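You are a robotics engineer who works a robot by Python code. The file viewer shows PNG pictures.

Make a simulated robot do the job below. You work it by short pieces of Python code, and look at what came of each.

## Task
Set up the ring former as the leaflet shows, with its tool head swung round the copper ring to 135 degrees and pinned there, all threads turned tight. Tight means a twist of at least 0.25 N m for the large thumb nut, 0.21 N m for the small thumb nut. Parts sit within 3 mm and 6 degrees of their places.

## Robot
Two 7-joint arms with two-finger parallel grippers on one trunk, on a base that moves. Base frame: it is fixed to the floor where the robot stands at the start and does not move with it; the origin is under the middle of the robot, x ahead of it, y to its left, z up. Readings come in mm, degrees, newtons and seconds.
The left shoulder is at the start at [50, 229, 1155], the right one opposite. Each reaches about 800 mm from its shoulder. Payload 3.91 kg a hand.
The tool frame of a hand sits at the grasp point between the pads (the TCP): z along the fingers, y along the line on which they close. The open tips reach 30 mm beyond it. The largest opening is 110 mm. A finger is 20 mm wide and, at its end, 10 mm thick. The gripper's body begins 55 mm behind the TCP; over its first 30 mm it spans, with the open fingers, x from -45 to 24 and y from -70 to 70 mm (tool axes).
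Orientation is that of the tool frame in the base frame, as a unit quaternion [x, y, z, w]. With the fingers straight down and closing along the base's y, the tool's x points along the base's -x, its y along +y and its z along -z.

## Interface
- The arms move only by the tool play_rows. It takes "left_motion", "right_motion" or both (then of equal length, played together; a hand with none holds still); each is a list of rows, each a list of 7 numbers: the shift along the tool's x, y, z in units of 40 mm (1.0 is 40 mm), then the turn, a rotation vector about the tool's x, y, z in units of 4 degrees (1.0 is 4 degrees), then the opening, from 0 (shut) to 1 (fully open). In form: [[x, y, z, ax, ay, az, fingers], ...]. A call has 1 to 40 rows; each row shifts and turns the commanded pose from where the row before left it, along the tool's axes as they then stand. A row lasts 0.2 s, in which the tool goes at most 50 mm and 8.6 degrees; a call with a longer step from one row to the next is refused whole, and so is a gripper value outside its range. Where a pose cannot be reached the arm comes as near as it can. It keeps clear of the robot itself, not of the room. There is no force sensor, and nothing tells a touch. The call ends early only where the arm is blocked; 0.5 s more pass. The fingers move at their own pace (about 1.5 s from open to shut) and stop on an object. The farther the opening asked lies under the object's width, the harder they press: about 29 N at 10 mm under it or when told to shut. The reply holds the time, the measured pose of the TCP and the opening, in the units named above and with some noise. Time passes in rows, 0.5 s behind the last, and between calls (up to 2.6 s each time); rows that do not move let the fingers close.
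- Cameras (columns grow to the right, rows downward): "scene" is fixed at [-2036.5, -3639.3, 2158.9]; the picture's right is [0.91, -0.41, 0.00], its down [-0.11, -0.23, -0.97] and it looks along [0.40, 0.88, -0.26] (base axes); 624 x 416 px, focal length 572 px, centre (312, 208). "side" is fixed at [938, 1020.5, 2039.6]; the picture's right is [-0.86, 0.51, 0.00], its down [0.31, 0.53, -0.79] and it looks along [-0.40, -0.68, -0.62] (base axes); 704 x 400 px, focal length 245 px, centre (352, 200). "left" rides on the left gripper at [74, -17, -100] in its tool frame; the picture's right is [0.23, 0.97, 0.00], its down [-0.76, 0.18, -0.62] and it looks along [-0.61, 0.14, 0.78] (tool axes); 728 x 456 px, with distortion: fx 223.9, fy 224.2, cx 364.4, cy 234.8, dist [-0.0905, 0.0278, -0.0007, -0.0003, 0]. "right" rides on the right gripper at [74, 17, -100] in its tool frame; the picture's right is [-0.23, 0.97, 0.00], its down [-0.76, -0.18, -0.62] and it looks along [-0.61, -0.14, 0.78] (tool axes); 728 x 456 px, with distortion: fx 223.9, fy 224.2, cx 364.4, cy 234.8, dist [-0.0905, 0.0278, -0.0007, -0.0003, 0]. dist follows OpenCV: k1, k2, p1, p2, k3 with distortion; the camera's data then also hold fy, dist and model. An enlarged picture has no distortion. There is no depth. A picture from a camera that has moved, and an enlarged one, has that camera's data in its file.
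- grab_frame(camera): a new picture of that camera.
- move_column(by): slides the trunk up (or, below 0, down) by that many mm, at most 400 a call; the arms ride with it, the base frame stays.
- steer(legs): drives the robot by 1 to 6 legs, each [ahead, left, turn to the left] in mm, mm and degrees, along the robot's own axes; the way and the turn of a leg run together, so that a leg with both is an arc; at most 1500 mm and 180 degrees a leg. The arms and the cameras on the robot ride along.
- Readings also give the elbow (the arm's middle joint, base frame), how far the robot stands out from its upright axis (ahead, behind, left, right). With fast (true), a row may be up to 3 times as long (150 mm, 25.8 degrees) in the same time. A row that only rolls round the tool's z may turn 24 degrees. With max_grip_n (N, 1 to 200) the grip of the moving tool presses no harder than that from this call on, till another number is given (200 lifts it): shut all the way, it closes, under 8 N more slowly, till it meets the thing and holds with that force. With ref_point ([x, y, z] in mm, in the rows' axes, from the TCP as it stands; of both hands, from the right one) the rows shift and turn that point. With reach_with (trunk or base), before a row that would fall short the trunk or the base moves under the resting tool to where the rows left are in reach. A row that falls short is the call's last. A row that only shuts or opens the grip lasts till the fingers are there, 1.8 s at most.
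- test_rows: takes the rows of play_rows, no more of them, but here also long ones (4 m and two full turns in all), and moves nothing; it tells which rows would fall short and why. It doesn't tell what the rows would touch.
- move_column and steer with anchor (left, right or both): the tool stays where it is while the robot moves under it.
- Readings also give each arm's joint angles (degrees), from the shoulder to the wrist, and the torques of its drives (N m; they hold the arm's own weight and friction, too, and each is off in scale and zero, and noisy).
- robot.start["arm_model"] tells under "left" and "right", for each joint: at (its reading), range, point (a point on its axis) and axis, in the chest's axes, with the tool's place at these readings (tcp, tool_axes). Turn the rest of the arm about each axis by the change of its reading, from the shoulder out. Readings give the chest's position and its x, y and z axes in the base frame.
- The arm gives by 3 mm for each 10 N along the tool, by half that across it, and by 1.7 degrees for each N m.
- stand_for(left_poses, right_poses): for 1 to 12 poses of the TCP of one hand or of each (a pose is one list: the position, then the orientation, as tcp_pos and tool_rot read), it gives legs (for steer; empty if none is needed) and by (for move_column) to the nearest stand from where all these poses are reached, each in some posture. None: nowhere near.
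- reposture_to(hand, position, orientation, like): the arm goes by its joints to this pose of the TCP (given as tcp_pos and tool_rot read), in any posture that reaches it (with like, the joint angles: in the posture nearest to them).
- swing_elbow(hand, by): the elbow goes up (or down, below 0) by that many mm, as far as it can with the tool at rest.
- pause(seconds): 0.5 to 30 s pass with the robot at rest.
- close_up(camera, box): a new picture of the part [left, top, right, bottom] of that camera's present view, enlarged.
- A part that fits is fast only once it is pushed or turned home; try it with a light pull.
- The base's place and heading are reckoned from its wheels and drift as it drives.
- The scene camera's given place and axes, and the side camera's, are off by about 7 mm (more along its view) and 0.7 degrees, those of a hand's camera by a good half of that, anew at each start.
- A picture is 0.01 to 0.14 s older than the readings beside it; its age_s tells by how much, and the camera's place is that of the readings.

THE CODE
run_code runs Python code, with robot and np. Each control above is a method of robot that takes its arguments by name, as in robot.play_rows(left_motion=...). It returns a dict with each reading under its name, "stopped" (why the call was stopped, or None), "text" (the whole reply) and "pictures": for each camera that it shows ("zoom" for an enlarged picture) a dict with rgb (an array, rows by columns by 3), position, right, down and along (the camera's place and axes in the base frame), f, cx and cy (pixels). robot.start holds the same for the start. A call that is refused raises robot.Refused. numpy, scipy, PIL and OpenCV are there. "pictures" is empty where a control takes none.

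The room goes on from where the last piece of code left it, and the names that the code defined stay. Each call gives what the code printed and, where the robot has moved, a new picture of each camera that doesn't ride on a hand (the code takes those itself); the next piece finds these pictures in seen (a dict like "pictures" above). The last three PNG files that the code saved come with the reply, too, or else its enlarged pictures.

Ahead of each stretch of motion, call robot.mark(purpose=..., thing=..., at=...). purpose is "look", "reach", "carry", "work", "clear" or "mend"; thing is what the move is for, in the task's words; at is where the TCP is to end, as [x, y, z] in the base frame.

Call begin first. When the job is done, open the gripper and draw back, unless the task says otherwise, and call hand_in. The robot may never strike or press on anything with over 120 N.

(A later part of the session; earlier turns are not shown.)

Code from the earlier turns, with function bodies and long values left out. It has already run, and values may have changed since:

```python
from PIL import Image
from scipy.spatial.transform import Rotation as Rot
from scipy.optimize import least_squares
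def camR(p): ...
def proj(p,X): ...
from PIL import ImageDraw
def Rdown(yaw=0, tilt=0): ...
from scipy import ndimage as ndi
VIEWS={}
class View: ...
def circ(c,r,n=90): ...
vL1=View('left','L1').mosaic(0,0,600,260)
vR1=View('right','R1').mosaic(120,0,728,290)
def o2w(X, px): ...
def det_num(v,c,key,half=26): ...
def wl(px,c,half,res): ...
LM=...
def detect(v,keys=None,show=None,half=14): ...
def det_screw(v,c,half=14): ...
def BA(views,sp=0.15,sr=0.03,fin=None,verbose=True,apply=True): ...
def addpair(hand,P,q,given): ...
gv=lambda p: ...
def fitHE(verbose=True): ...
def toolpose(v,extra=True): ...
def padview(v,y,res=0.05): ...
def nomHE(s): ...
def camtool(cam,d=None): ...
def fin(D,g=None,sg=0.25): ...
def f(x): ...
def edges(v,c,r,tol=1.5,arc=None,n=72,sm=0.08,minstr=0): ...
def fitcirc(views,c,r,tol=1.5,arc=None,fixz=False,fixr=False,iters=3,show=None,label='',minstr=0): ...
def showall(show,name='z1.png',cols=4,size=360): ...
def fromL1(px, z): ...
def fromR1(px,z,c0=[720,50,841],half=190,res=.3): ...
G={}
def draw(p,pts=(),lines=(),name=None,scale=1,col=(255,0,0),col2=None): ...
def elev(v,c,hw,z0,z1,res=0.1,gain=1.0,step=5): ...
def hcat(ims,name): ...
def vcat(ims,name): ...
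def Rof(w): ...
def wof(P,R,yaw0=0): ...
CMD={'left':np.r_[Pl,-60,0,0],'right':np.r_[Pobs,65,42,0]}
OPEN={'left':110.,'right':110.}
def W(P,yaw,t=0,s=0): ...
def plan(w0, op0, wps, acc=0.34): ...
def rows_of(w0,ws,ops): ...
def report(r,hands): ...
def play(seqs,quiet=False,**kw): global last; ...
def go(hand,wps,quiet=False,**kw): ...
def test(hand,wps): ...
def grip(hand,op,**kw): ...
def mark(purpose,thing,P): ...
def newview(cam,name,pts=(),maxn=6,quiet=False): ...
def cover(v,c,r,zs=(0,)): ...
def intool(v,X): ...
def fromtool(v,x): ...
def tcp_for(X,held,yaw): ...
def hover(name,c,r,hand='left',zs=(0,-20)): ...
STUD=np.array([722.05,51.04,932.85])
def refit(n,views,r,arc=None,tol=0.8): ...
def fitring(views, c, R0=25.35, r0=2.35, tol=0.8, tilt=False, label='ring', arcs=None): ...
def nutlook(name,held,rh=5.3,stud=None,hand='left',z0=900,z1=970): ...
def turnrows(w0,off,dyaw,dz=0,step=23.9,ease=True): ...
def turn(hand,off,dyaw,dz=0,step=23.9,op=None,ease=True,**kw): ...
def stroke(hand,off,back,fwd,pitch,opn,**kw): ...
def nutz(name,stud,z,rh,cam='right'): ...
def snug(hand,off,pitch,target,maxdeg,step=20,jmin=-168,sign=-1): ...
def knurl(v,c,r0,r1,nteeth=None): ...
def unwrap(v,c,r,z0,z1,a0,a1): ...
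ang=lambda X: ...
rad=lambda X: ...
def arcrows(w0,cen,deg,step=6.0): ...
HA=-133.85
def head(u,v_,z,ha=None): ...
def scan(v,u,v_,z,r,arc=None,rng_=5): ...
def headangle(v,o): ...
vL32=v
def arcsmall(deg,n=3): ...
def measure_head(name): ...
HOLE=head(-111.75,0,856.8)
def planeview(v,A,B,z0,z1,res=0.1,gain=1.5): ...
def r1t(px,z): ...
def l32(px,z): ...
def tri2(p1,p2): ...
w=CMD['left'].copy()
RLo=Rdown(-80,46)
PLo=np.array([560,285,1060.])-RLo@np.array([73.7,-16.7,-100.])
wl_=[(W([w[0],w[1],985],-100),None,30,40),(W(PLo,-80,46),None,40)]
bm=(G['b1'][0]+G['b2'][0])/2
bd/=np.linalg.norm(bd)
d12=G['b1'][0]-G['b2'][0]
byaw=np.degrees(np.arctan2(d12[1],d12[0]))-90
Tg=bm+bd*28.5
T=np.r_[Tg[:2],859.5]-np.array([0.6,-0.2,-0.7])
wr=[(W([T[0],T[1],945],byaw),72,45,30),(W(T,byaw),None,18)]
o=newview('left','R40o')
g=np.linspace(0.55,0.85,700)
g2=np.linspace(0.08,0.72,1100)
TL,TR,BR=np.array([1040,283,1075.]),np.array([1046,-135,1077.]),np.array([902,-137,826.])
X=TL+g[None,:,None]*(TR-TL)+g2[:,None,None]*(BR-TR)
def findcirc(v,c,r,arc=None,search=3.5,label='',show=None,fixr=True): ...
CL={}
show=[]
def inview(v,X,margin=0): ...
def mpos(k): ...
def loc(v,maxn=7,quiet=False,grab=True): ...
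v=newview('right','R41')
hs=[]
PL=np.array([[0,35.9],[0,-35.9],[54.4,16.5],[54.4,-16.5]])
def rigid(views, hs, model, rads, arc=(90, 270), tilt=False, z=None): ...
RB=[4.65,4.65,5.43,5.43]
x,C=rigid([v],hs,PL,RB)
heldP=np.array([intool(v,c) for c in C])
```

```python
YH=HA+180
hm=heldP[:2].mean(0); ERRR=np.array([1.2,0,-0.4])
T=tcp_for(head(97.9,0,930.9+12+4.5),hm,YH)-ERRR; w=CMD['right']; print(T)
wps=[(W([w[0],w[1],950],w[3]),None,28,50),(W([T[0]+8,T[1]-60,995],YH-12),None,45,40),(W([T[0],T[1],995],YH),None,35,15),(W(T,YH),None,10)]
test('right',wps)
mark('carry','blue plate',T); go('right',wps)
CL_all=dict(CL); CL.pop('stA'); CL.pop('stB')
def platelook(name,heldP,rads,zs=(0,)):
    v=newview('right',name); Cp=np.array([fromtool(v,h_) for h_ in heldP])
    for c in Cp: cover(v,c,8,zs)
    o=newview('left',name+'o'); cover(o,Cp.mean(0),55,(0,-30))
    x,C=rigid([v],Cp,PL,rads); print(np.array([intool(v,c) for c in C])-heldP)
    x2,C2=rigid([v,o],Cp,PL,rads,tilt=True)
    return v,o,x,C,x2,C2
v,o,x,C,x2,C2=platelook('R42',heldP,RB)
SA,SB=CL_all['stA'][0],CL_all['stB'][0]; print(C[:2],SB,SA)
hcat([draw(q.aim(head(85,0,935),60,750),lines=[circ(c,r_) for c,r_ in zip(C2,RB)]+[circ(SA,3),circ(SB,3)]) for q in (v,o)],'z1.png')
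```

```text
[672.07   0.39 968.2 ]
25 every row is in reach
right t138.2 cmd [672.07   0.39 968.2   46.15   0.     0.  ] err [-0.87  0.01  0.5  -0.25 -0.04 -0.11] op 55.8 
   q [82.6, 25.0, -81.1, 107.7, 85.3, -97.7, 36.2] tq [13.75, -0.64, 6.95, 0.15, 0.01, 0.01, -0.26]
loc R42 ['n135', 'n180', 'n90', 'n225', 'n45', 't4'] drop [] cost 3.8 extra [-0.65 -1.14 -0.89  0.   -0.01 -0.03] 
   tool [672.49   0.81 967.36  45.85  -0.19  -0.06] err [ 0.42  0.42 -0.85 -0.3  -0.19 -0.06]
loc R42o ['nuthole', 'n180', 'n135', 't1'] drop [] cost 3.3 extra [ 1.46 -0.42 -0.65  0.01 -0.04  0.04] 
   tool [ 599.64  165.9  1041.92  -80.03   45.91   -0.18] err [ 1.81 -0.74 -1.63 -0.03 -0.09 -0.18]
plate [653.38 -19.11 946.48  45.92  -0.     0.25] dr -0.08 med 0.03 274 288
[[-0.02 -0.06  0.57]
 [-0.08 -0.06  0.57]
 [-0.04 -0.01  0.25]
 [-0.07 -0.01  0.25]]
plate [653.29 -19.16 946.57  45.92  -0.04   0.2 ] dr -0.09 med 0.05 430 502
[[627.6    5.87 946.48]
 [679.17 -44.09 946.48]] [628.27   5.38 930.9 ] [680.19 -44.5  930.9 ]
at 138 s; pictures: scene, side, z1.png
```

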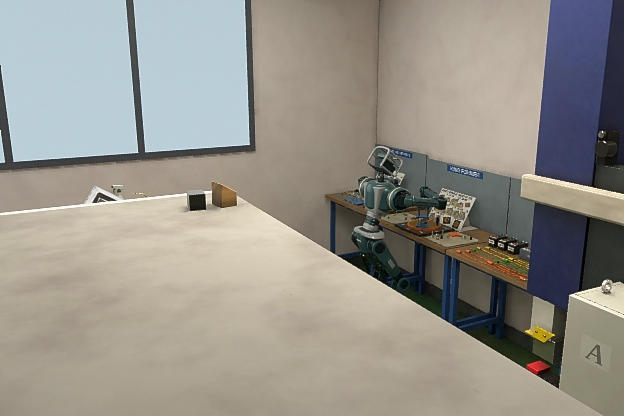

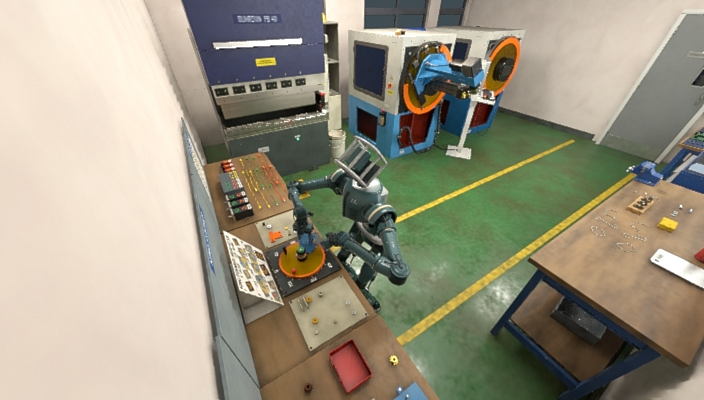

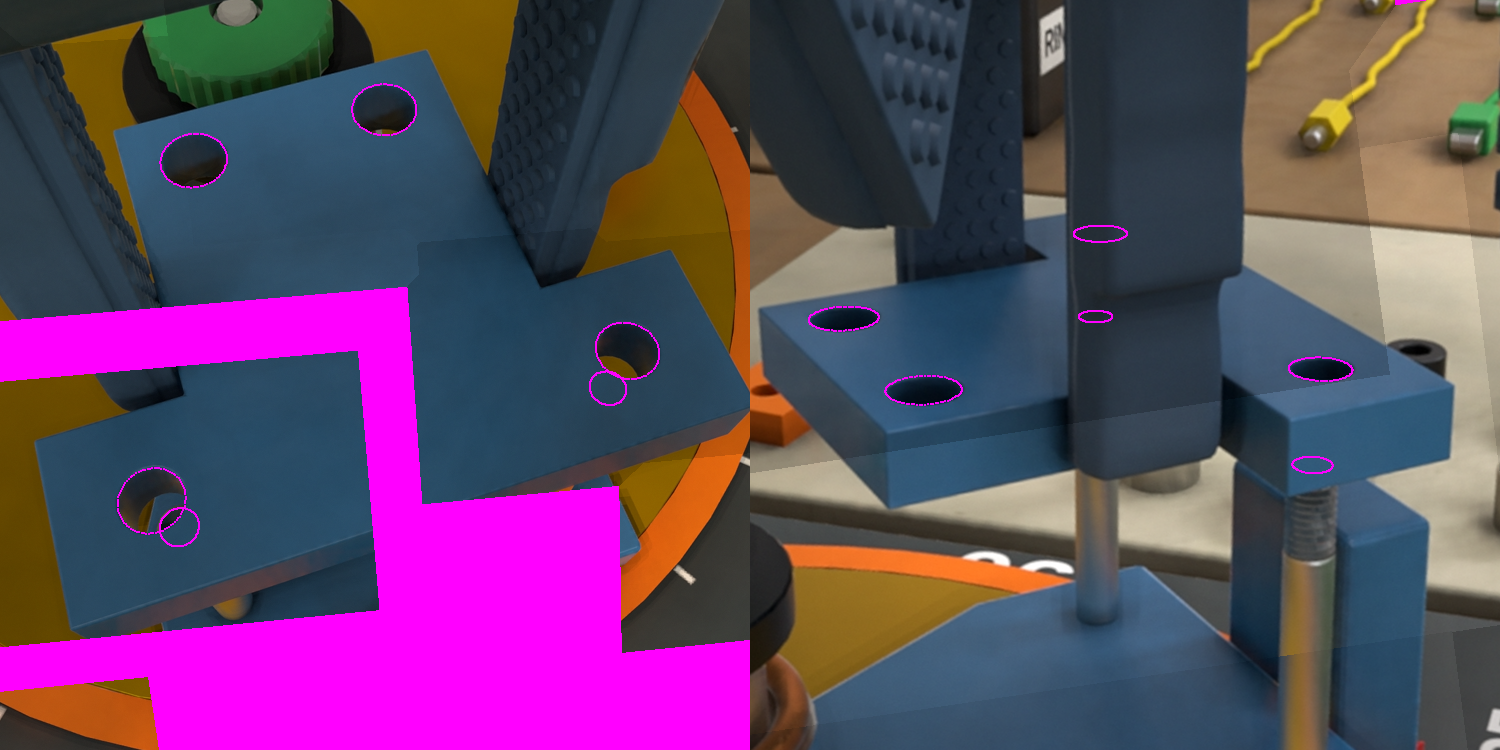

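```python
def aligned(hand,pivot,dxy,dyaw):
    w=CMD[hand].copy(); a=np.radians(dyaw); M2=np.array([[np.cos(a),-np.sin(a)],[np.sin(a),np.cos(a)]])
    w[:2]=pivot[:2]+M2@(w[:2]-pivot[:2])+dxy; w[3]+=dyaw; return w
TM=np.array([654.2,-19.55])
w=aligned('right',x,(TM-(x[:2]+x2[:2])/2)*0.85,YH-x[3])
mark('carry','blue plate',[w[0],w[1],w[2]-63.5])
go('right',[(w+[0,0,-1.5,0,0,0],None,2,0.8),(w+[0,0,-11,0,0,0],None,2.5)])
v=newview('right','R43'); Cp=np.array([fromtool(v,h_) for h_ in heldP]); cover(v,Cp.mean(0),50)
x,C=rigid([v],Cp,PL,RB,tilt=True)
draw(v.aim(head(80,0,935),60,900),lines=[circ(c,r_) for c,r_ in zip(C,RB)]+[circ(SA,3),circ(SB,3)],name='z1.png')
```

```text
right t139.5 cmd [672.72   0.11 957.2   46.38   0.     0.  ] err [-1.12 -0.21 -0.    0.03 -0.11  0.05] op 55.8 
   q [81.4, 25.2, -82.4, 107.6, 83.7, -96.1, 35.4] tq [13.59, -0.87, 6.99, -0.15, -0.07, -0.01, -0.28]
loc R43 ['n135', 'n180', 'n90', 'n225', 'n45', 't4'] drop [] cost 2.3 extra [-0.59 -0.09  0.25 -0.01 -0.02 -0.03] 
   tool [672.99   0.42 956.36  46.35  -0.08  -0.03] err [ 0.27  0.31 -0.85 -0.03 -0.08 -0.03]
plate [654.07 -19.62 935.47  46.41  -0.02   0.17] dr -0.09 med 0.03 257 285
at 140 s; pictures: scene, side, z1.png
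```

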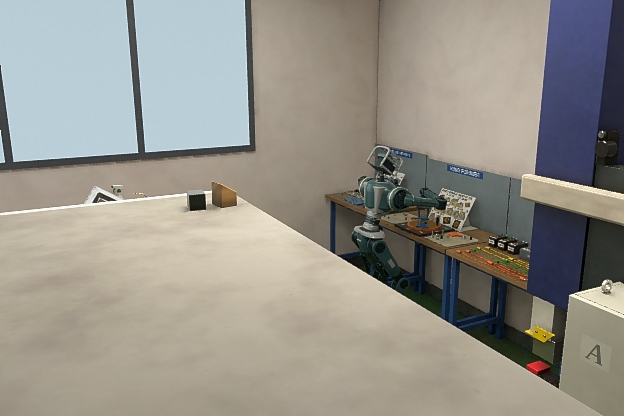

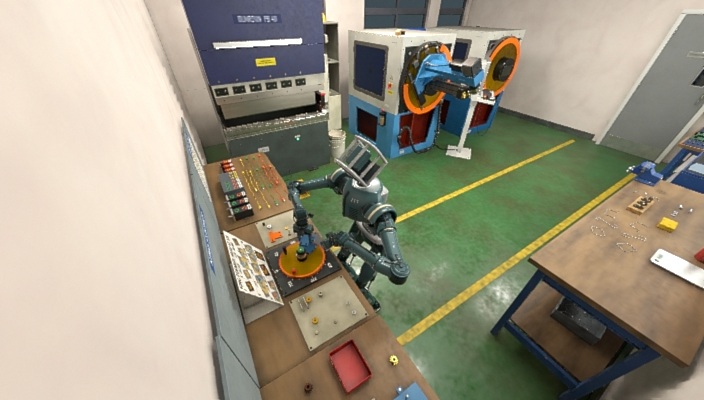

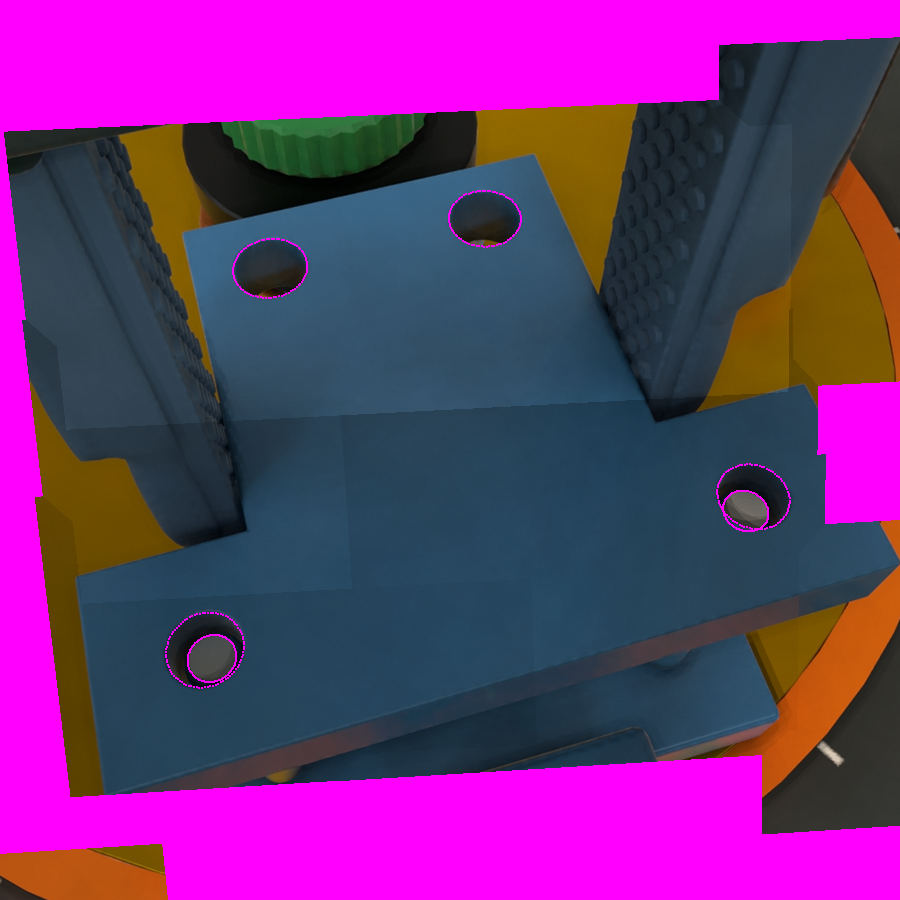

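```python
w=aligned('right',x,np.array([0.1,0.05]),-0.18); w[2]-=53.0
go('right',[(w,None,9)])
v,o,x,C,x2,C2=platelook('R44',heldP,RB)
hcat([draw(q.aim(head(75,0,885),65,750),lines=[circ(c,r_) for c,r_ in zip(C2,RB)]+[circ(SA,3),circ(SB,3)]) for q in (v,o)],'z1.png')
```

```text
right t141.2 cmd [672.89   0.1  904.2   46.2    0.     0.  ] err [ 0.11  1.2  -0.3   0.21  0.    0.  ] op 55.8 
   q [76.2, 25.3, -86.1, 106.3, 77.4, -91.5, 34.3] tq [13.03, -0.05, 6.18, -0.29, -0.2, -0.18, -0.27]
loc R44 ['n180', 'n90', 'n225', 'n45', 't4', 's1'] drop [] cost 5.4 extra [-0.38 -0.69 -0.56  0.08 -0.01 -0.09] 
   tool [673.27   0.64 903.66  46.38   0.03  -0.02] err [ 0.38  0.54 -0.55  0.17  0.03 -0.02]
loc R44o ['nuthole', 'n180', 'n135', 't1'] drop [] cost 3.1 extra [ 1.45 -0.31 -0.55  0.03 -0.04  0.03] 
   tool [ 599.59  165.8  1041.98  -80.03   45.89   -0.19] err [ 1.77 -0.84 -1.57 -0.03 -0.11 -0.19]
plate [654.38 -19.38 882.52  46.43  -0.    -0.27] dr -0.05 med 0.02 257 286
[[-0.03 -0.04  0.73]
 [-0.07 -0.04  0.69]
 [-0.04 -0.01  0.13]
 [-0.06 -0.01  0.12]]
plate [654.38 -19.39 882.56  46.46   0.08  -0.22] dr -0.06 med 0.03 441 501
at 141 s; pictures: scene, side, z1.png
```

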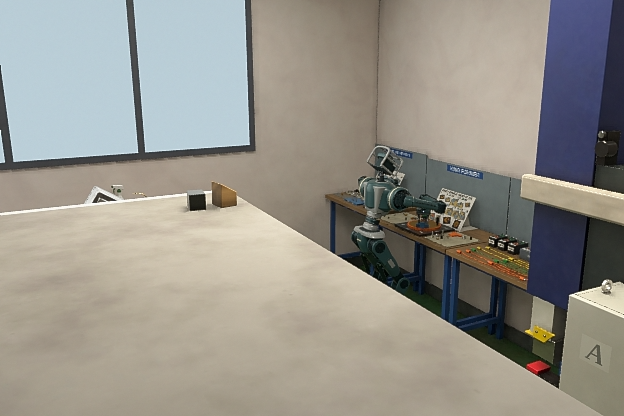

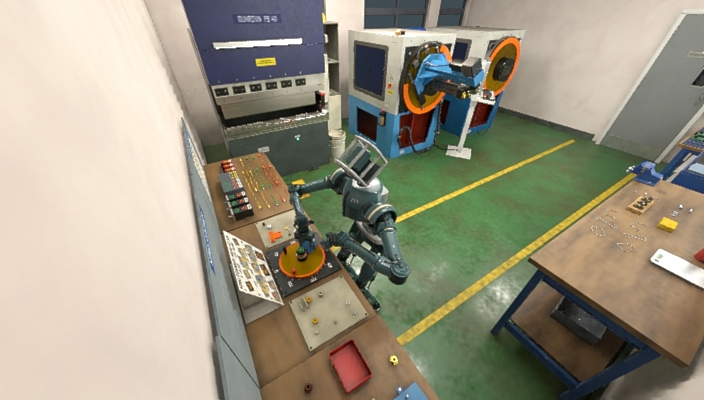

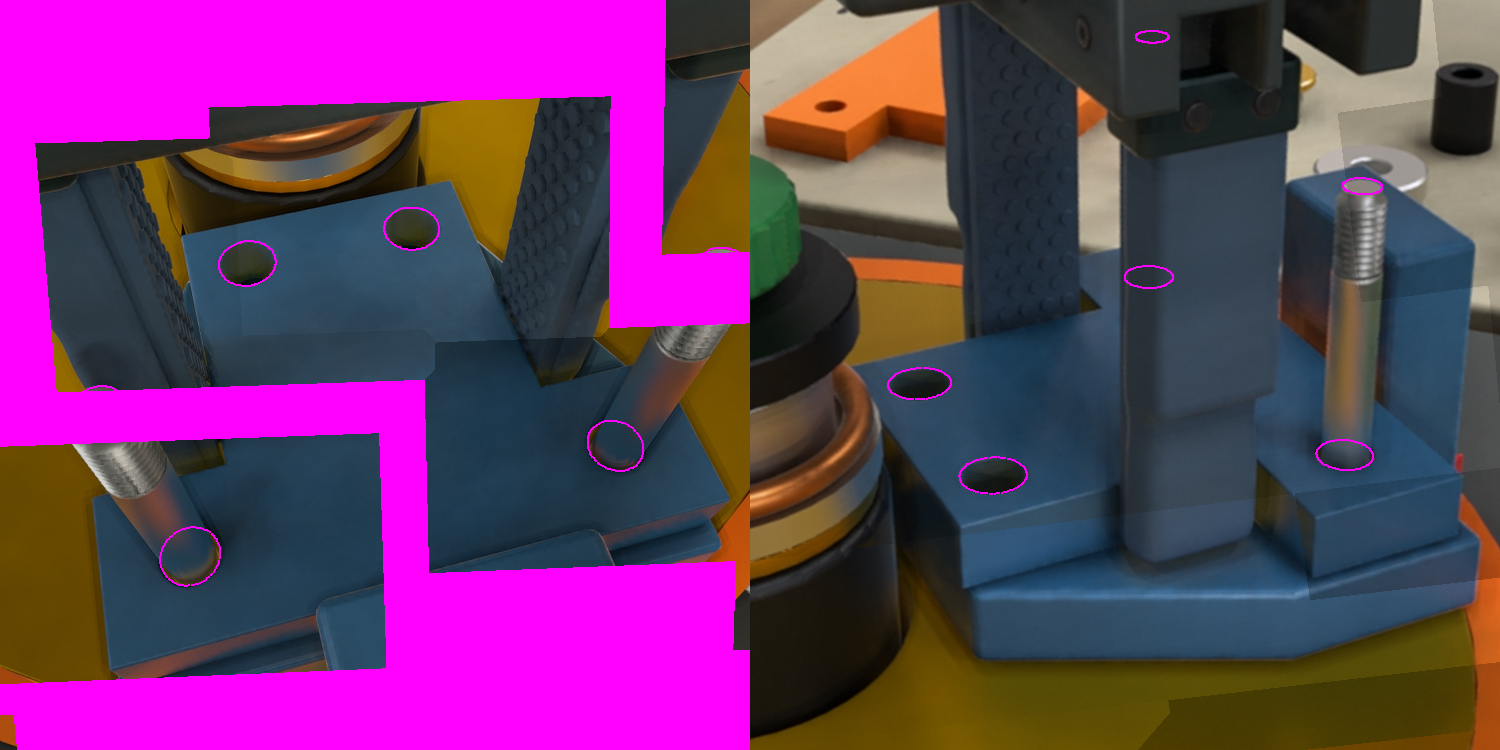

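```python
BLUE=(x2.copy(),C2.copy())
vR40=VIEWS['R40']; oR40=VIEWS['R40o']
for k in ('b1','b2','b3','b4'):
    c,q=findcirc(vR40,G[k][0],G[k][1],(90,270),4); CL[k]=(G[k][0],G[k][1],None); vR40.obs[k]=vR40.xy(c)
loc(vR40,grab=False)
for k in ('b1','b2','b3','b4'): CL.pop(k)
oR40.tiles and None
show=[]
G['axB']=fitcirc([vR1],r1t((350,938),873),3.6,1.0,None,fixz=True,show=show,label='axB')
G['cupA']=fitcirc([vR1,vL32],tri2((276,590),(298,701)),6,1.2,(110,250),show=show,label='cupA')
showall(show,'z3.png',4,300)
def sideview(v,xp=9.6,res=0.1):
    P,R=toolpose(v); ys=np.arange(-80,-30,res); zs=np.arange(-25,35,res)
    X=P+xp*R[:,0]+ys[None,:,None]*R[:,1]+zs[:,None,None]*R[:,2]
    im=Image.fromarray(np.clip(v.samp(X)*1.5,0,255).astype(np.uint8)); d=ImageDraw.Draw(im)
    for y in range(-80,-30,5):
        for z in range(-25,35,1): d.point(((y+80)/res,(z+25)/res),fill=(255,0,0))
    for z in range(-20,35,10):
        for y in range(-80,-30,1): d.point(((y+80)/res,(z+25)/res),fill=(255,0,0))
    return im
hcat([sideview(vL1),elev(oR40,G['cupA'][0],18,820,885),elev(vL32,G['cupA'][0],18,810,885),elev(vL32,G['roB'][0],20,800,865)],'z1.png')
Image.fromarray(vR40.ortho([800,-350,845],75,0.15)[0]).save('z2.png')
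```

```text
loc R40 ['b1', 'b2', 'b3', 'b4'] drop [] cost 2.6 extra [-1.54 -0.65 -0.44  0.01 -0.01 -0.02] 
   tool [ 726.03 -359.27  860.1   -90.69    0.12   -0.04] err [ 1.71  0.9  -0.1  -0.05  0.12 -0.04]
axB [ 617.67 -201.81  873.  ] r 3.86 med 0.06 in 50/67
cupA [ 717.17 -198.49  843.1 ] r 6.04 med 0.03 in 144/144
at 141 s; pictures: z3.png, z1.png, z2.png
```

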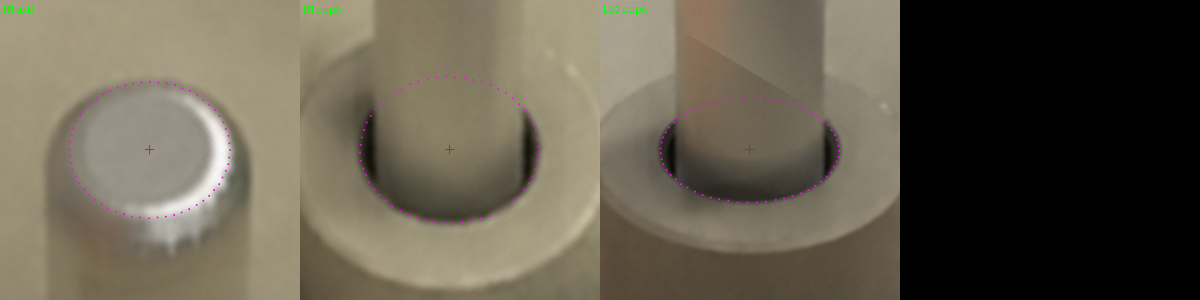

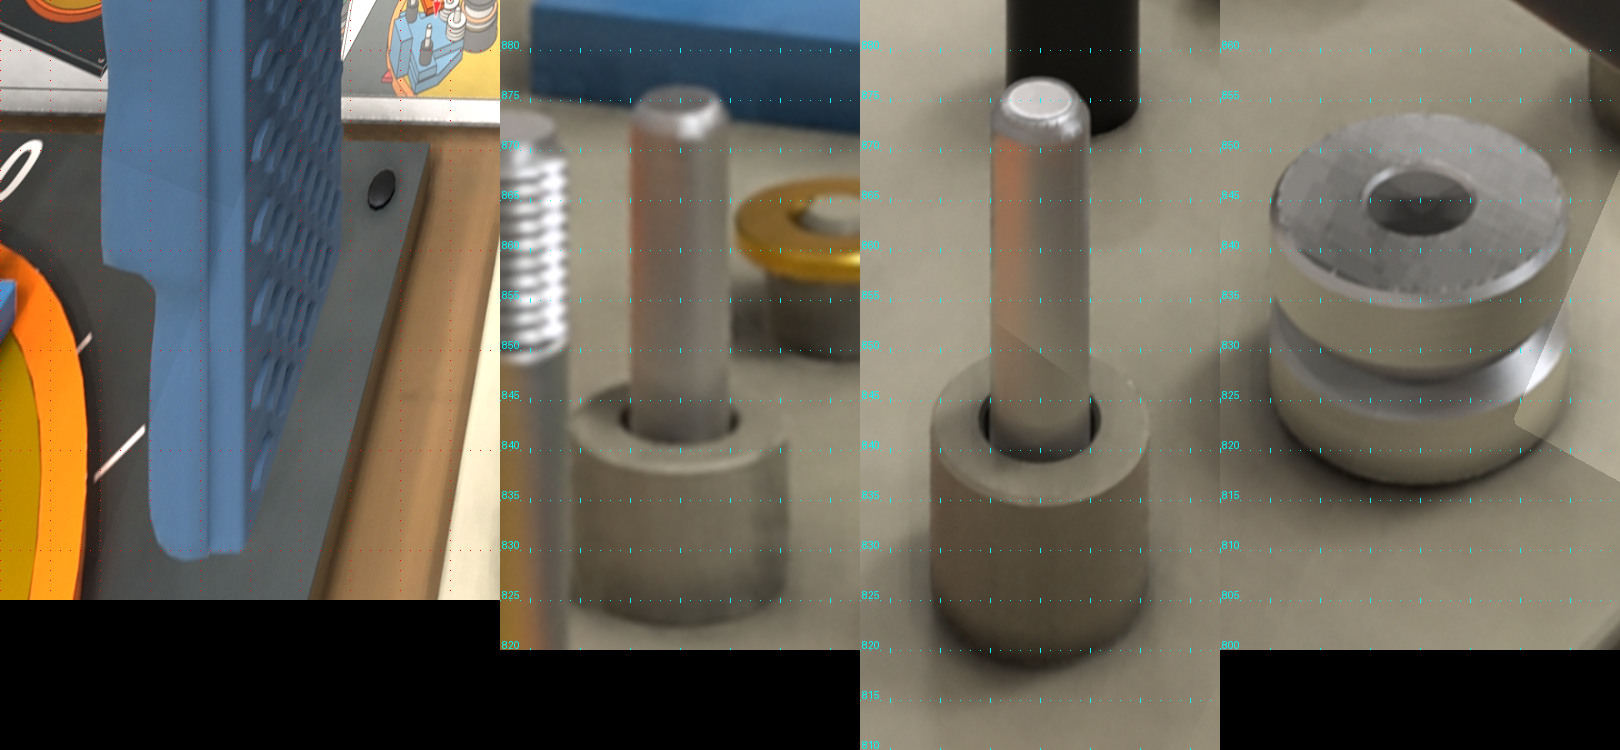

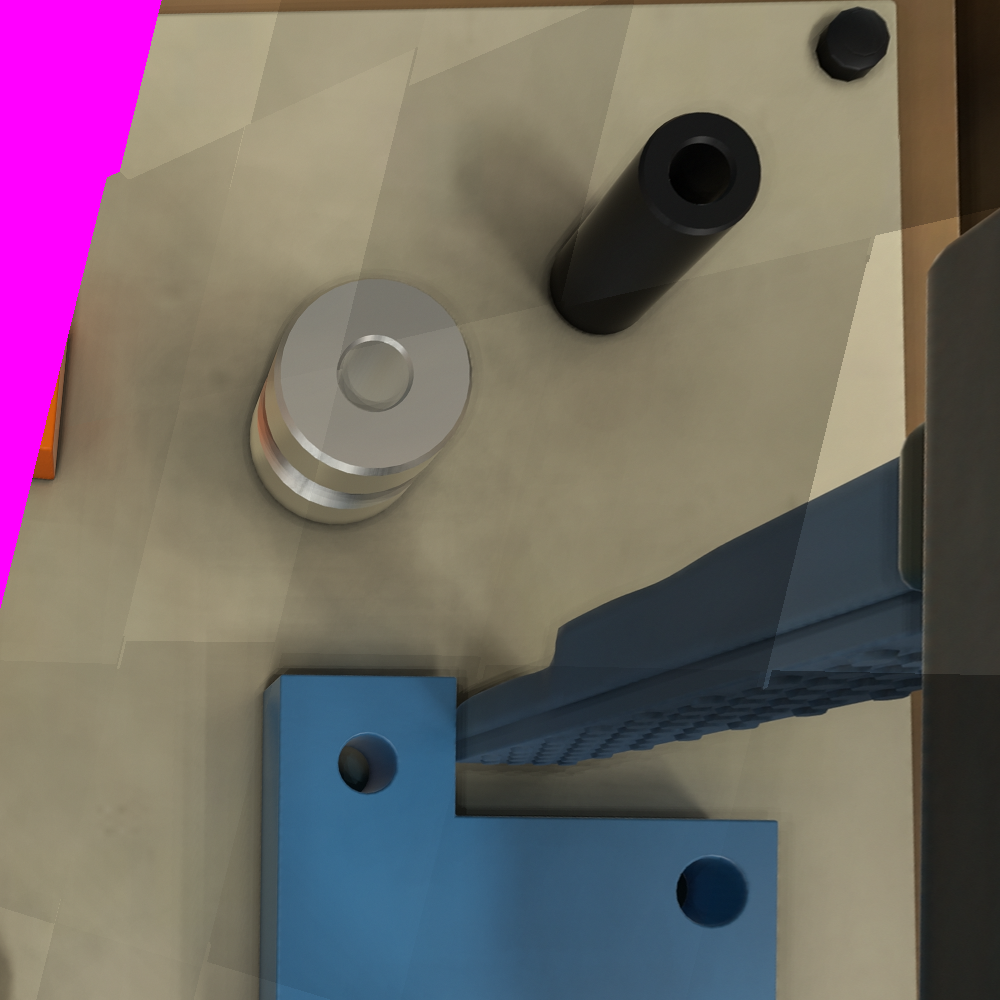

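```python
def l40(px,z):
    X=wl(px,[800,-350,845],75,.15); o_,_=vR40.pose(); d=X-o_; return o_+d*(z-o_[2])/d[2]
G['roA']=fitcirc([vR40],l40((375,372),845),5.7,1.0,(100,260),fixz=True,label='roA')
G['spA']=fitcirc([vR40],l40((699,172),848.9),8.75,1.0,(-80,80),fixz=True,label='spA')
G['axB']=fitcirc([vR1],r1t((350,938),875),3.6,1.0,(-100,100),fixz=True,label='axB')
def clearance(P,yaw,hw,obs,thick=10,xo=0):
    R=Rdown(yaw); out=[]
    for c,r_ in obs:
        t=R.T@np.r_[np.array(c)[:2]-P[:2],0]; dx=max(abs(t[0]+xo)-10,0); ay=abs(t[1]); dy=max(hw-ay,ay-hw-thick,0); out.append(np.hypot(dx,dy)-r_)
    return min(out)
AXA,AXB=C2[3].copy(),C2[2].copy(); print(AXA,AXB)
for nm,P,Q in (('A',AXA,AXB),('B',AXB,AXA)):
    print(nm)
    for yaw in range(-60,121,10):
        print(yaw,'washer %.1f'%min(clearance(P,yaw,12+1,[(STUD,29),(Q,5)],12),clearance(P,yaw,13,[(STUD,27),(Q,5)],17)),
          'washer2 %.1f'%clearance(P,yaw,12,[(Q,12)],13),
          'roller1 %.1f'%min(clearance(P,yaw,15,[(STUD,27.7),(Q,5)],13),clearance(P,yaw,15,[(STUD,19)],18)),'roller2 %.1f'%clearance(P,yaw,15,[(STUD,27.7),(Q,15)],13),
          'r2 off+4 %.1f'%clearance(P,yaw,15,[(STUD,27.7),(Q,15)],13,4),'off-4 %.1f'%clearance(P,yaw,15,[(STUD,27.7),(Q,15)],13,-4))
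```

```text
roA [ 819.05 -331.34  845.  ] r 5.83 med 0.02 in 72/72
spA [ 845.58 -376.92  848.9 ] r 8.82 med 0.03 in 72/72
axB [ 616.93 -200.7   875.  ] r 3.50 med 0.02 in 66/68
[703.81   8.67 882.75] [679.89  31.4  882.79]
A
-60 washer -8.1 washer2 9.8 roller1 -8.0 roller2 -8.0 r2 off+4 -4.3 off-4 -11.4
-50 washer -11.5 washer2 12.3 roller1 -10.7 roller2 -10.7 r2 off+4 -7.9 off-4 -12.9
-40 washer -12.5 washer2 13.0 roller1 -11.2 roller2 -11.2 r2 off+4 -10.0 off-4 -11.5
-30 washer -11.2 washer2 10.5 roller1 -9.9 roller2 -9.9 r2 off+4 -9.9 off-4 -9.9
-20 washer -11.0 washer2 8.3 roller1 -9.7 roller2 -9.7 r2 off+4 -9.7 off-4 -9.7
-10 washer -12.1 washer2 5.5 roller1 -10.8 roller2 -10.8 r2 off+4 -10.8 off-4 -10.2
0 washer -12.1 washer2 1.9 roller1 -11.1 roller2 -11.1 r2 off+4 -12.7 off-4 -8.8
10 washer -9.5 washer2 -2.3 roller1 -9.1 roller2 -9.1 r2 off+4 -12.2 off-4 -9.4
20 washer -5.7 washer2 -5.5 roller1 -5.4 roller2 -10.0 r2 off+4 -9.2 off-4 -13.3
30 washer -3.4 washer2 -5.4 roller1 -1.4 roller2 -11.4 r2 off+4 -10.0 off-4 -11.4
40 washer -2.2 washer2 -4.2 roller1 -0.2 roller2 -10.2 r2 off+4 -10.2 off-4 -10.2
50 washer -2.1 washer2 -4.1 roller1 -0.1 roller2 -10.1 r2 off+4 -10.1 off-4 -10.1
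60 washer -2.9 washer2 -4.9 roller1 -0.9 roller2 -10.9 r2 off+4 -10.9 off-4 -10.6
70 washer -1.8 washer2 -5.9 roller1 -1.1 roller2 -11.1 r2 off+4 -12.7 off-4 -7.5
80 washer 3.2 washer2 -3.4 roller1 3.2 roller2 -6.8 r2 off+4 -10.8 off-4 -2.8
90 washer 3.4 washer2 0.7 roller1 4.7 roller2 -2.3 r2 off+4 -6.3 off-4 1.7
100 washer -0.4 washer2 4.5 roller1 0.9 roller2 0.9 r2 off+4 -3.1 off-4 4.9
110 washer -4.5 washer2 7.5 roller1 -3.8 roller2 -3.8 r2 off+4 -7.8 off-4 0.1
120 washer -8.1 washer2 9.8 roller1 -8.0 roller2 -8.0 r2 off+4 -11.4 off-4 -4.3
B
-60 washer -10.7 washer2 9.8 roller1 -9.4 roller2 -9.4 r2 off+4 -9.4 off-4 -9.4
-50 washer -11.9 washer2 12.3 roller1 -10.7 roller2 -10.7 r2 off+4 -10.8 off-4 -9.7
-40 washer -11.5 washer2 13.0 roller1 -10.6 roller2 -10.6 r2 off+4 -12.5 off-4 -8.0
-30 washer -8.5 washer2 10.5 roller1 -8.2 roller2 -8.2 r2 off+4 -11.5 off-4 -4.7
-20 washer -4.8 washer2 8.3 roller1 -4.3 roller2 -4.3 r2 off+4 -8.2 off-4 -0.4
-10 washer -0.8 washer2 5.5 roller1 0.4 roller2 0.4 r2 off+4 -3.6 off-4 4.4
0 washer 3.2 washer2 1.9 roller1 4.5 roller2 -1.1 r2 off+4 -5.1 off-4 2.9
10 washer 4.6 washer2 -2.3 roller1 4.6 roller2 -5.4 r2 off+4 -9.4 off-4 -1.4
20 washer -0.3 washer2 -5.5 roller1 -0.0 roller2 -10.0 r2 off+4 -13.3 off-4 -6.2
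30 washer -3.4 washer2 -5.4 roller1 -1.4 roller2 -11.4 r2 off+4 -11.4 off-4 -10.0
40 washer -2.2 washer2 -4.2 roller1 -0.2 roller2 -10.2 r2 off+4 -10.2 off-4 -10.2
50 washer -2.1 washer2 -4.1 roller1 -0.1 roller2 -10.1 r2 off+4 -10.1 off-4 -10.1
60 washer -2.9 washer2 -4.9 roller1 -0.9 roller2 -10.9 r2 off+4 -10.6 off-4 -10.9
70 washer -4.8 washer2 -5.9 roller1 -4.3 roller2 -11.1 r2 off+4 -8.2 off-4 -12.7
80 washer -8.5 washer2 -3.4 roller1 -8.2 roller2 -8.2 r2 off+4 -11.5 off-4 -10.8
90 washer -11.5 washer2 0.7 roller1 -10.6 roller2 -10.6 r2 off+4 -12.5 off-4 -8.0
100 washer -11.9 washer2 4.5 roller1 -10.7 roller2 -10.7 r2 off+4 -10.8 off-4 -9.7
110 washer -10.7 washer2 7.5 roller1 -9.4 roller2 -9.4 r2 off+4 -9.4 off-4 -9.4
120 washer -10.7 washer2 9.8 roller1 -9.4 roller2 -9.4 r2 off+4 -9.4 off-4 -9.4
at 141 s; pictures: none, as the robot has not moved
```

```python
w=CMD['right'].copy()
mark('clear','blue plate',w); grip('right',66)
G['axA']=(np.array([717.15,-198.5,875.]),3.5); G['axB']=(np.array([616.95,-200.7,875.]),3.5)
ERRR=np.array([0.9,0.4,-0.5])
def reach(hand,thing,T,yaw,op,zsafe=990,zapp=45,vlast=16,yaw_mid=None):
    w=CMD[hand]; T=np.array(T,float); d=T[:2]-w[:2]; L=np.linalg.norm(d); u=d/L
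    ztop=max(T[2]+zapp,zsafe-50); k=min(0.45*L,70)
    wps=[(W([w[0],w[1],zsafe],w[3]),None,32,15),(W(np.r_[T[:2]-u*k,zsafe-3],w[3]+(yaw-w[3])*0.8),op,45,50),(W([T[0],T[1],ztop],yaw),None,40,22),(W(T,yaw),None,vlast)]
    mark('reach',thing,T); return go(hand,wps)
def carry(hand,thing,T,yaw,zsafe,zslow=None):
    w=CMD[hand]; T=np.array(T,float); d=T[:2]-w[:2]; L=np.linalg.norm(d); u=d/L; k=min(0.4*L,70)
    wps=([(W([w[0],w[1],zslow],w[3]),None,10,0)] if zslow else [])+[(W([w[0],w[1],max(zsafe-35,(zslow or 0)+15)],w[3]),None,28,30),(W(np.r_[w[:2]+u*k,zsafe],w[3]+(yaw-w[3])*0.3),None,45,50),(W([T[0],T[1],zsafe],yaw),None,42,16),(W(T,yaw),None,13)]
    mark('carry',thing,T); return go(hand,wps)
CL['stA']=CL_all['stA']; CL['stB']=CL_all['stB']
CL['o1']=(G['o1'][0],4.67,(90,270)); CL['o2']=(G['o2'][0],4.7,(90,270)); CL['o3']=(G['o3'][0],5.45,(90,270)); CL['o4']=(G['o4'][0],5.45,(90,270))
reach('right','axle',np.r_[G['axA'][0][:2],889]-ERRR,46,26)
v=newview('right','R45'); cover(v,G['axA'][0],12,(0,-35))
c,q=findcirc(v,G['axA'][0],3.5,(-100,100),4,label='ax'); print(intool(v,c),q)
o=newview('left','R45o'); cover(o,head(70,0,883),55)
x,C=rigid([o],BLUE[1],PL,RB,z=882.7); print(C)
hcat([draw(v.aim(G['axA'][0]-[0,0,12],25,750),lines=[circ(c,3.5)]),draw(o.aim(head(70,0,890),65,750),lines=[circ(c,r_) for c,r_ in zip(C,RB)])],'z1.png')
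```

```text
right t141.8 cmd [672.89   0.1  904.2   46.2    0.     0.  ] err [ 0.41  1.2  -0.1   0.21  0.    0.  ] op 66.0 
   q [76.2, 25.3, -86.1, 106.3, 77.4, -91.5, 34.2] tq [12.14, 0.21, 5.04, 0.12, -0.06, 0.01, -0.35]
right t144.7 cmd [ 716.25 -198.9   889.5    46.      0.      0.  ] err [-0.05 -0.5  -0.7   0.01 -0.36  0.03] op 26.1 
   q [73.0, 54.4, -82.6, 105.5, 78.8, -86.7, 5.0] tq [10.05, 1.64, 5.17, -0.16, -0.18, 0.14, -0.33]
loc R45 ['t1', 'o4', 'n90', 'n135', 'o2', 't3'] drop [] cost 6.7 extra [1.05 1.15 0.37 0.04 0.04 0.09] 
   tool [ 716.24 -198.66  889.08   45.98   -0.33    0.06] err [-0.01  0.24 -0.42 -0.02 -0.33  0.06]
ax [ 717.42 -198.53  875.  ] r 3.50 med 0.11 in 40/69
[-1.   -0.77 14.08] 0.5277777777777778
loc R45o ['nuthole', 'stB', 'n180', 'stA', 'n135', 't1'] drop [] cost 4.4 extra [ 1.26 -0.25 -0.57  0.04 -0.03  0.05] 
   tool [ 599.33  165.77 1042.16  -80.04   45.88   -0.15] err [ 1.51 -0.87 -1.39 -0.04 -0.12 -0.15]
plate [654.18 -19.02 883.09  46.31   0.    -0.  ] dr -0.00 med 0.07 246 277
[[628.22   5.78 883.09]
 [680.14 -43.82 883.09]
 [679.83  31.71 883.09]
 [703.69   8.92 883.09]]
at 145 s; pictures: scene, side, z1.png
```

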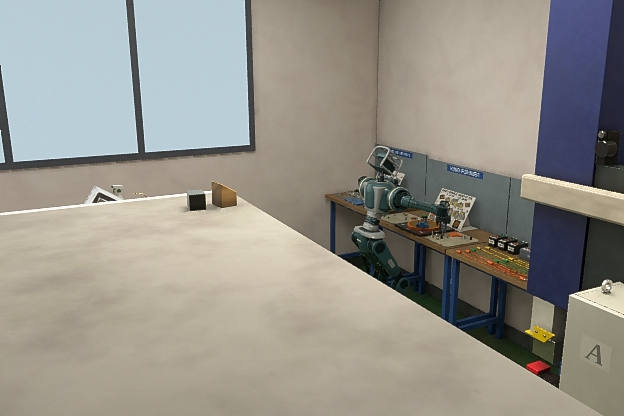

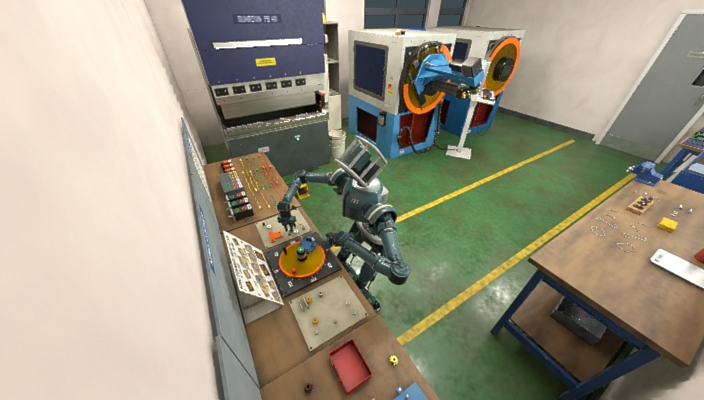

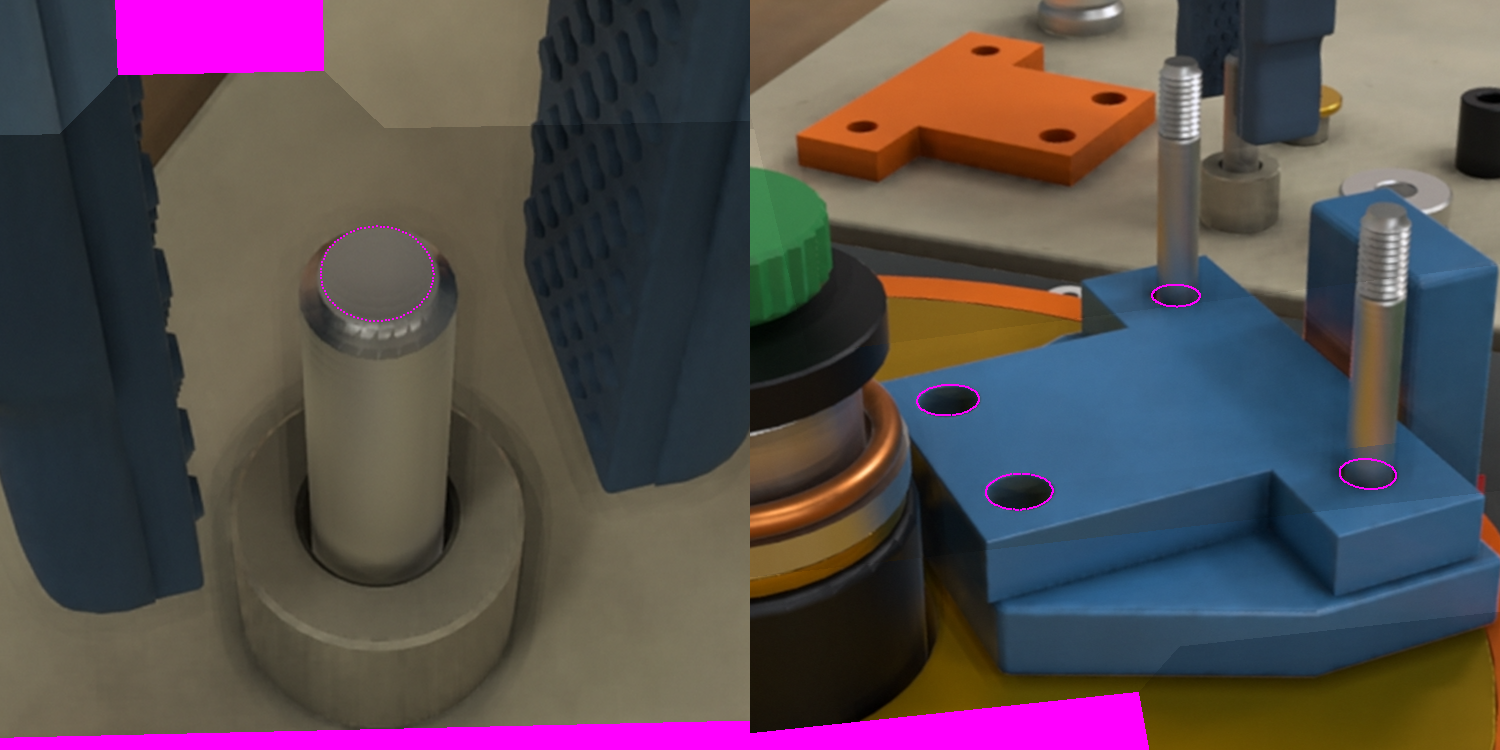

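```python
def rodside(v,c,z0,z1,r,tol=2.5):
    # sideways offset of an upright rod's axis from c, as seen from v, by height
    o_,_=v.pose(); a=np.r_[np.array(c[:2])-o_[:2],0]; D=np.linalg.norm(a); a/=D; rt=np.cross(a,[0,0,1.]); s=np.arange(-r-tol-0.5,r+tol+0.5,0.025); zs=np.linspace(z0,z1,40)
    X=np.r_[c[:2],0]+s[None,:,None]*rt+zs[:,None,None]*np.array([0,0,1.]); im=v.samp(X).astype(float)
    g=np.minimum(np.linalg.norm(ndi.gaussian_filter1d(im,3,axis=1,order=1),axis=2),2.0); best=(0,0,0); re=r/np.sqrt(1-(r/D)**2)
    for d0 in np.arange(-tol,tol,0.05):
        for sl in np.arange(-0.05,0.0501,0.002):
            off=d0+sl*(zs-z0); i1=np.clip(np.round((off-re-s[0])/0.025).astype(int),0,len(s)-1); i2=np.clip(np.round((off+re-s[0])/0.025).astype(int),0,len(s)-1)
            sc=np.sqrt(g[np.arange(40),i1]).mean()*np.sqrt(g[np.arange(40),i2]).mean()
            if sc>best[0]: best=(sc,d0,sl)
    return rt[:2],best[1],best[2],best[0]
def rodfit(views,c,zr,r,zq,tol=2.5):
    A=[];b=[];bs=[]
    for vv,(z0,z1) in zip(views,zr):
        rt,d0,sl,sc=rodside(vv,c,z0,z1,r,tol); A.append(rt); b.append(d0+sl*(zq-z0)); bs.append(sl); print('  rod',vv.name,'%.2f slope %.3f score %.2f'%(d0,sl,sc))
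    return np.r_[np.array(c[:2])+np.linalg.solve(A,b),zq],np.linalg.solve(A,bs)
def axle_pick(name,top,hole):
    grip('right',0,max_grip_n=22)
    v=newview('right',name+'a',quiet=True); cover(v,top,10)
    c,q=findcirc(v,top,3.5,(90,270),4,label='ax'); held=intool(v,c); held[1]=0; print(held,q)
    T=tcp_for([hole[0],hole[1],882.8+48+4.5],held,46)-ERRR
    carry('right','axle',T,46,1000,zslow=CMD['right'][2]+18)
    return (held,)+axle_look(name,held,hole)
def axle_look(name,held,hole):
    v,o=hover(name,np.r_[hole[:2],905],10,hand='right',zs=(-25,32)); hc=fromtool(v,held); print('pred top',hc)
    b,sl=rodfit([v,o],hc,[(hc[2]-44,hc[2]-8),(hc[2]-45,hc[2]-24)],5,hc[2]-48); print('bottom',b,'lean',sl,'err',b[:2]-hole[:2])
    hcat([draw(v.aim(np.r_[hole[:2],905],25,750),lines=[circ(hc,3.5),circ(b+[0,0,1.5],5,40),circ(hole,5.4)]),draw(o.aim(np.r_[hole[:2],905],35,750),lines=[circ(hc,3.5),circ(b+[0,0,1.5],5,30),circ(hole,5.4,30)])],'z1.png')
    return v,o,b
AXA=np.array([703.78,8.75,882.8]); AXB=np.array([679.87,31.5,882.8])
held,v,o,b=axle_pick('R46',G['axA'][0],AXA)
```

```text
right t145.9 cmd [ 716.25 -198.9   889.5    46.      0.      0.  ] err [ 0.05 -0.5  -0.9  -0.1   0.19  0.17] op 8.6 
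   q [72.8, 54.6, -82.4, 105.6, 78.9, -86.2, 4.8] tq [10.66, 1.46, 5.0, -0.03, -0.13, -0.09, -0.25]
ax [ 715.26 -200.23  875.  ] r 3.50 med 0.09 in 41/60
[ 1.84  0.   13.86] 0.5138888888888888
right t149.3 cmd [704.16   9.67 949.66  46.     0.     0.  ] err [-0.96  0.43 -1.46 -0.1   0.09  0.21] op 8.6 
   q [80.3, 22.2, -82.6, 99.3, 81.8, -95.0, 30.3] tq [12.69, 0.27, 5.08, -0.46, -0.11, 0.12, -0.38]
loc R46 ['stB', 'stA', 'n180', 'n90', 'n225', 'n45'] drop [] cost 7.4 extra [ 1.65 -0.16  0.71  0.05  0.02 -0.02] 
   tool [704.44   9.7  947.96  46.02   0.04   0.14] err [ 0.28  0.03 -1.7   0.02  0.04  0.14]
loc R46o ['nuthole', 'stB', 'n180', 'n135', 't1'] drop [] cost 3.9 extra [ 1.36 -0.32 -0.57  0.03 -0.04  0.05] 
   tool [ 599.42  165.9  1042.1   -80.04   45.89   -0.15] err [ 1.59 -0.74 -1.45 -0.04 -0.11 -0.15]
pred top [703.14   8.4  934.1 ]
  rod R46 1.55 slope 0.000 score 0.92
  rod R46o -2.30 slope -0.006 score 1.81
bottom [705.8    8.22 886.1 ] lean [0.01 0.  ] err [ 2.02 -0.53]
at 149 s; pictures: scene, side, z1.png
```

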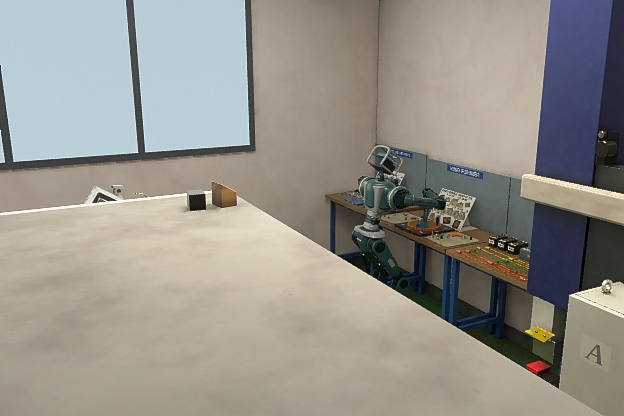

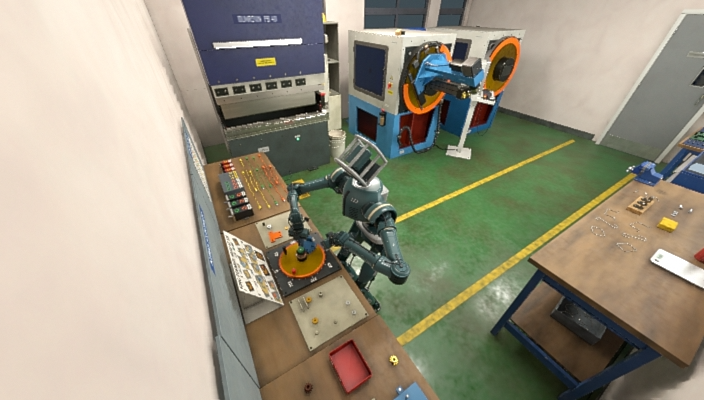

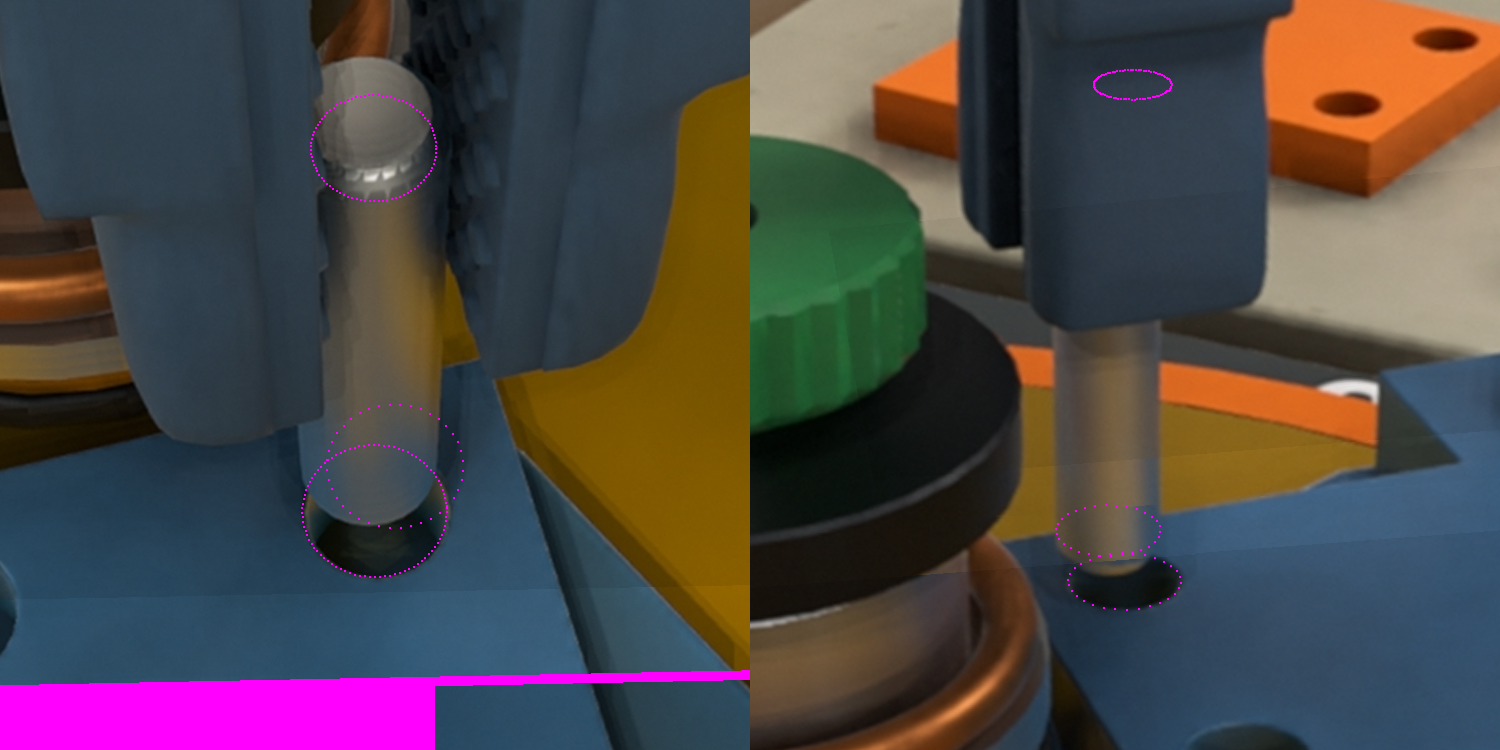

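```python
def axle_solve(v,o,held,hole):
    hc=fromtool(v,held); P,R=toolpose(v); rt,d0,sl,sc=rodside(o,hc,hc[2]-44,hc[2]-26,5,3.5)
    t=(d0+sl*(-3))/(rt@R[:2,0]); b=hc+R[:,0]*t+R[:,2]*48; print('bottom',b,'err',b[:2]-hole[:2],'slope %.3f score %.2f'%(sl,sc),'x in tool %.2f'%(held[0]+t)); return b,held+[t,0,0]
b,held=axle_solve(v,o,held,AXA)
def insert(hand,thing,dxy,first,total,gain=0.85,v1=2.3,v2=6,lead=1.2):
    w=CMD[hand].copy(); w[:2]+=np.array(dxy)*gain
    mark('carry',thing,[w[0],w[1],w[2]-total])
    wps=[(w+[0,0,-lead,0,0,0],None,2,0.6),(w+[0,0,-first,0,0,0],None,v1,0)]
    if total>first: wps.append((w+[0,0,-total,0,0,0],None,v2))
    return go(hand,wps)
insert('right','axle',AXA[:2]-b[:2],7,b[2]-870.8+0.3,v2=4)
v,o=hover('R47',np.r_[AXA[:2],900],10,hand='right',zs=(-20,22)); hc=fromtool(v,held); print('top',hc)
hcat([draw(v.aim(np.r_[AXA[:2],900],25,750),lines=[circ(hc,3.5),circ(AXA,5.4)]),draw(o.aim(np.r_[AXA[:2],900],35,750),lines=[circ(hc,3.5),circ(AXA,5.4,30)])],'z1.png')
```

```text
bottom [704.8   10.29 886.1 ] err [1.02 1.54] slope -0.002 score 1.91 x in tool -0.64
right t150.7 cmd [703.29   8.37 934.05  46.     0.     0.  ] err [-0.49  0.53 -1.45 -0.1   0.09  0.21] op 8.6 
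   q [78.7, 22.5, -83.5, 99.4, 80.2, -93.8, 30.2] tq [13.2, 0.65, 5.66, 0.04, -0.08, 0.0, -0.3]
loc R47 ['stB', 'stA', 'n90', 'n225', 'n45'] drop ['n180'] cost 3.5 extra [ 0.42 -0.99  0.05  0.03 -0.    0.03] 
   tool [703.18   8.42 932.8   46.01  -0.     0.13] err [-0.1   0.06 -1.26  0.01 -0.    0.13]
loc R47o ['nuthole', 'stB', 'n180', 'n135', 't1'] drop [] cost 4.0 extra [ 1.39 -0.33 -0.66  0.02 -0.04  0.06] 
   tool [ 599.31  165.89 1042.1   -80.04   45.89   -0.15] err [ 1.48 -0.75 -1.45 -0.04 -0.11 -0.15]
top [703.61   8.9  918.94]
at 151 s; pictures: scene, side, z1.png
```

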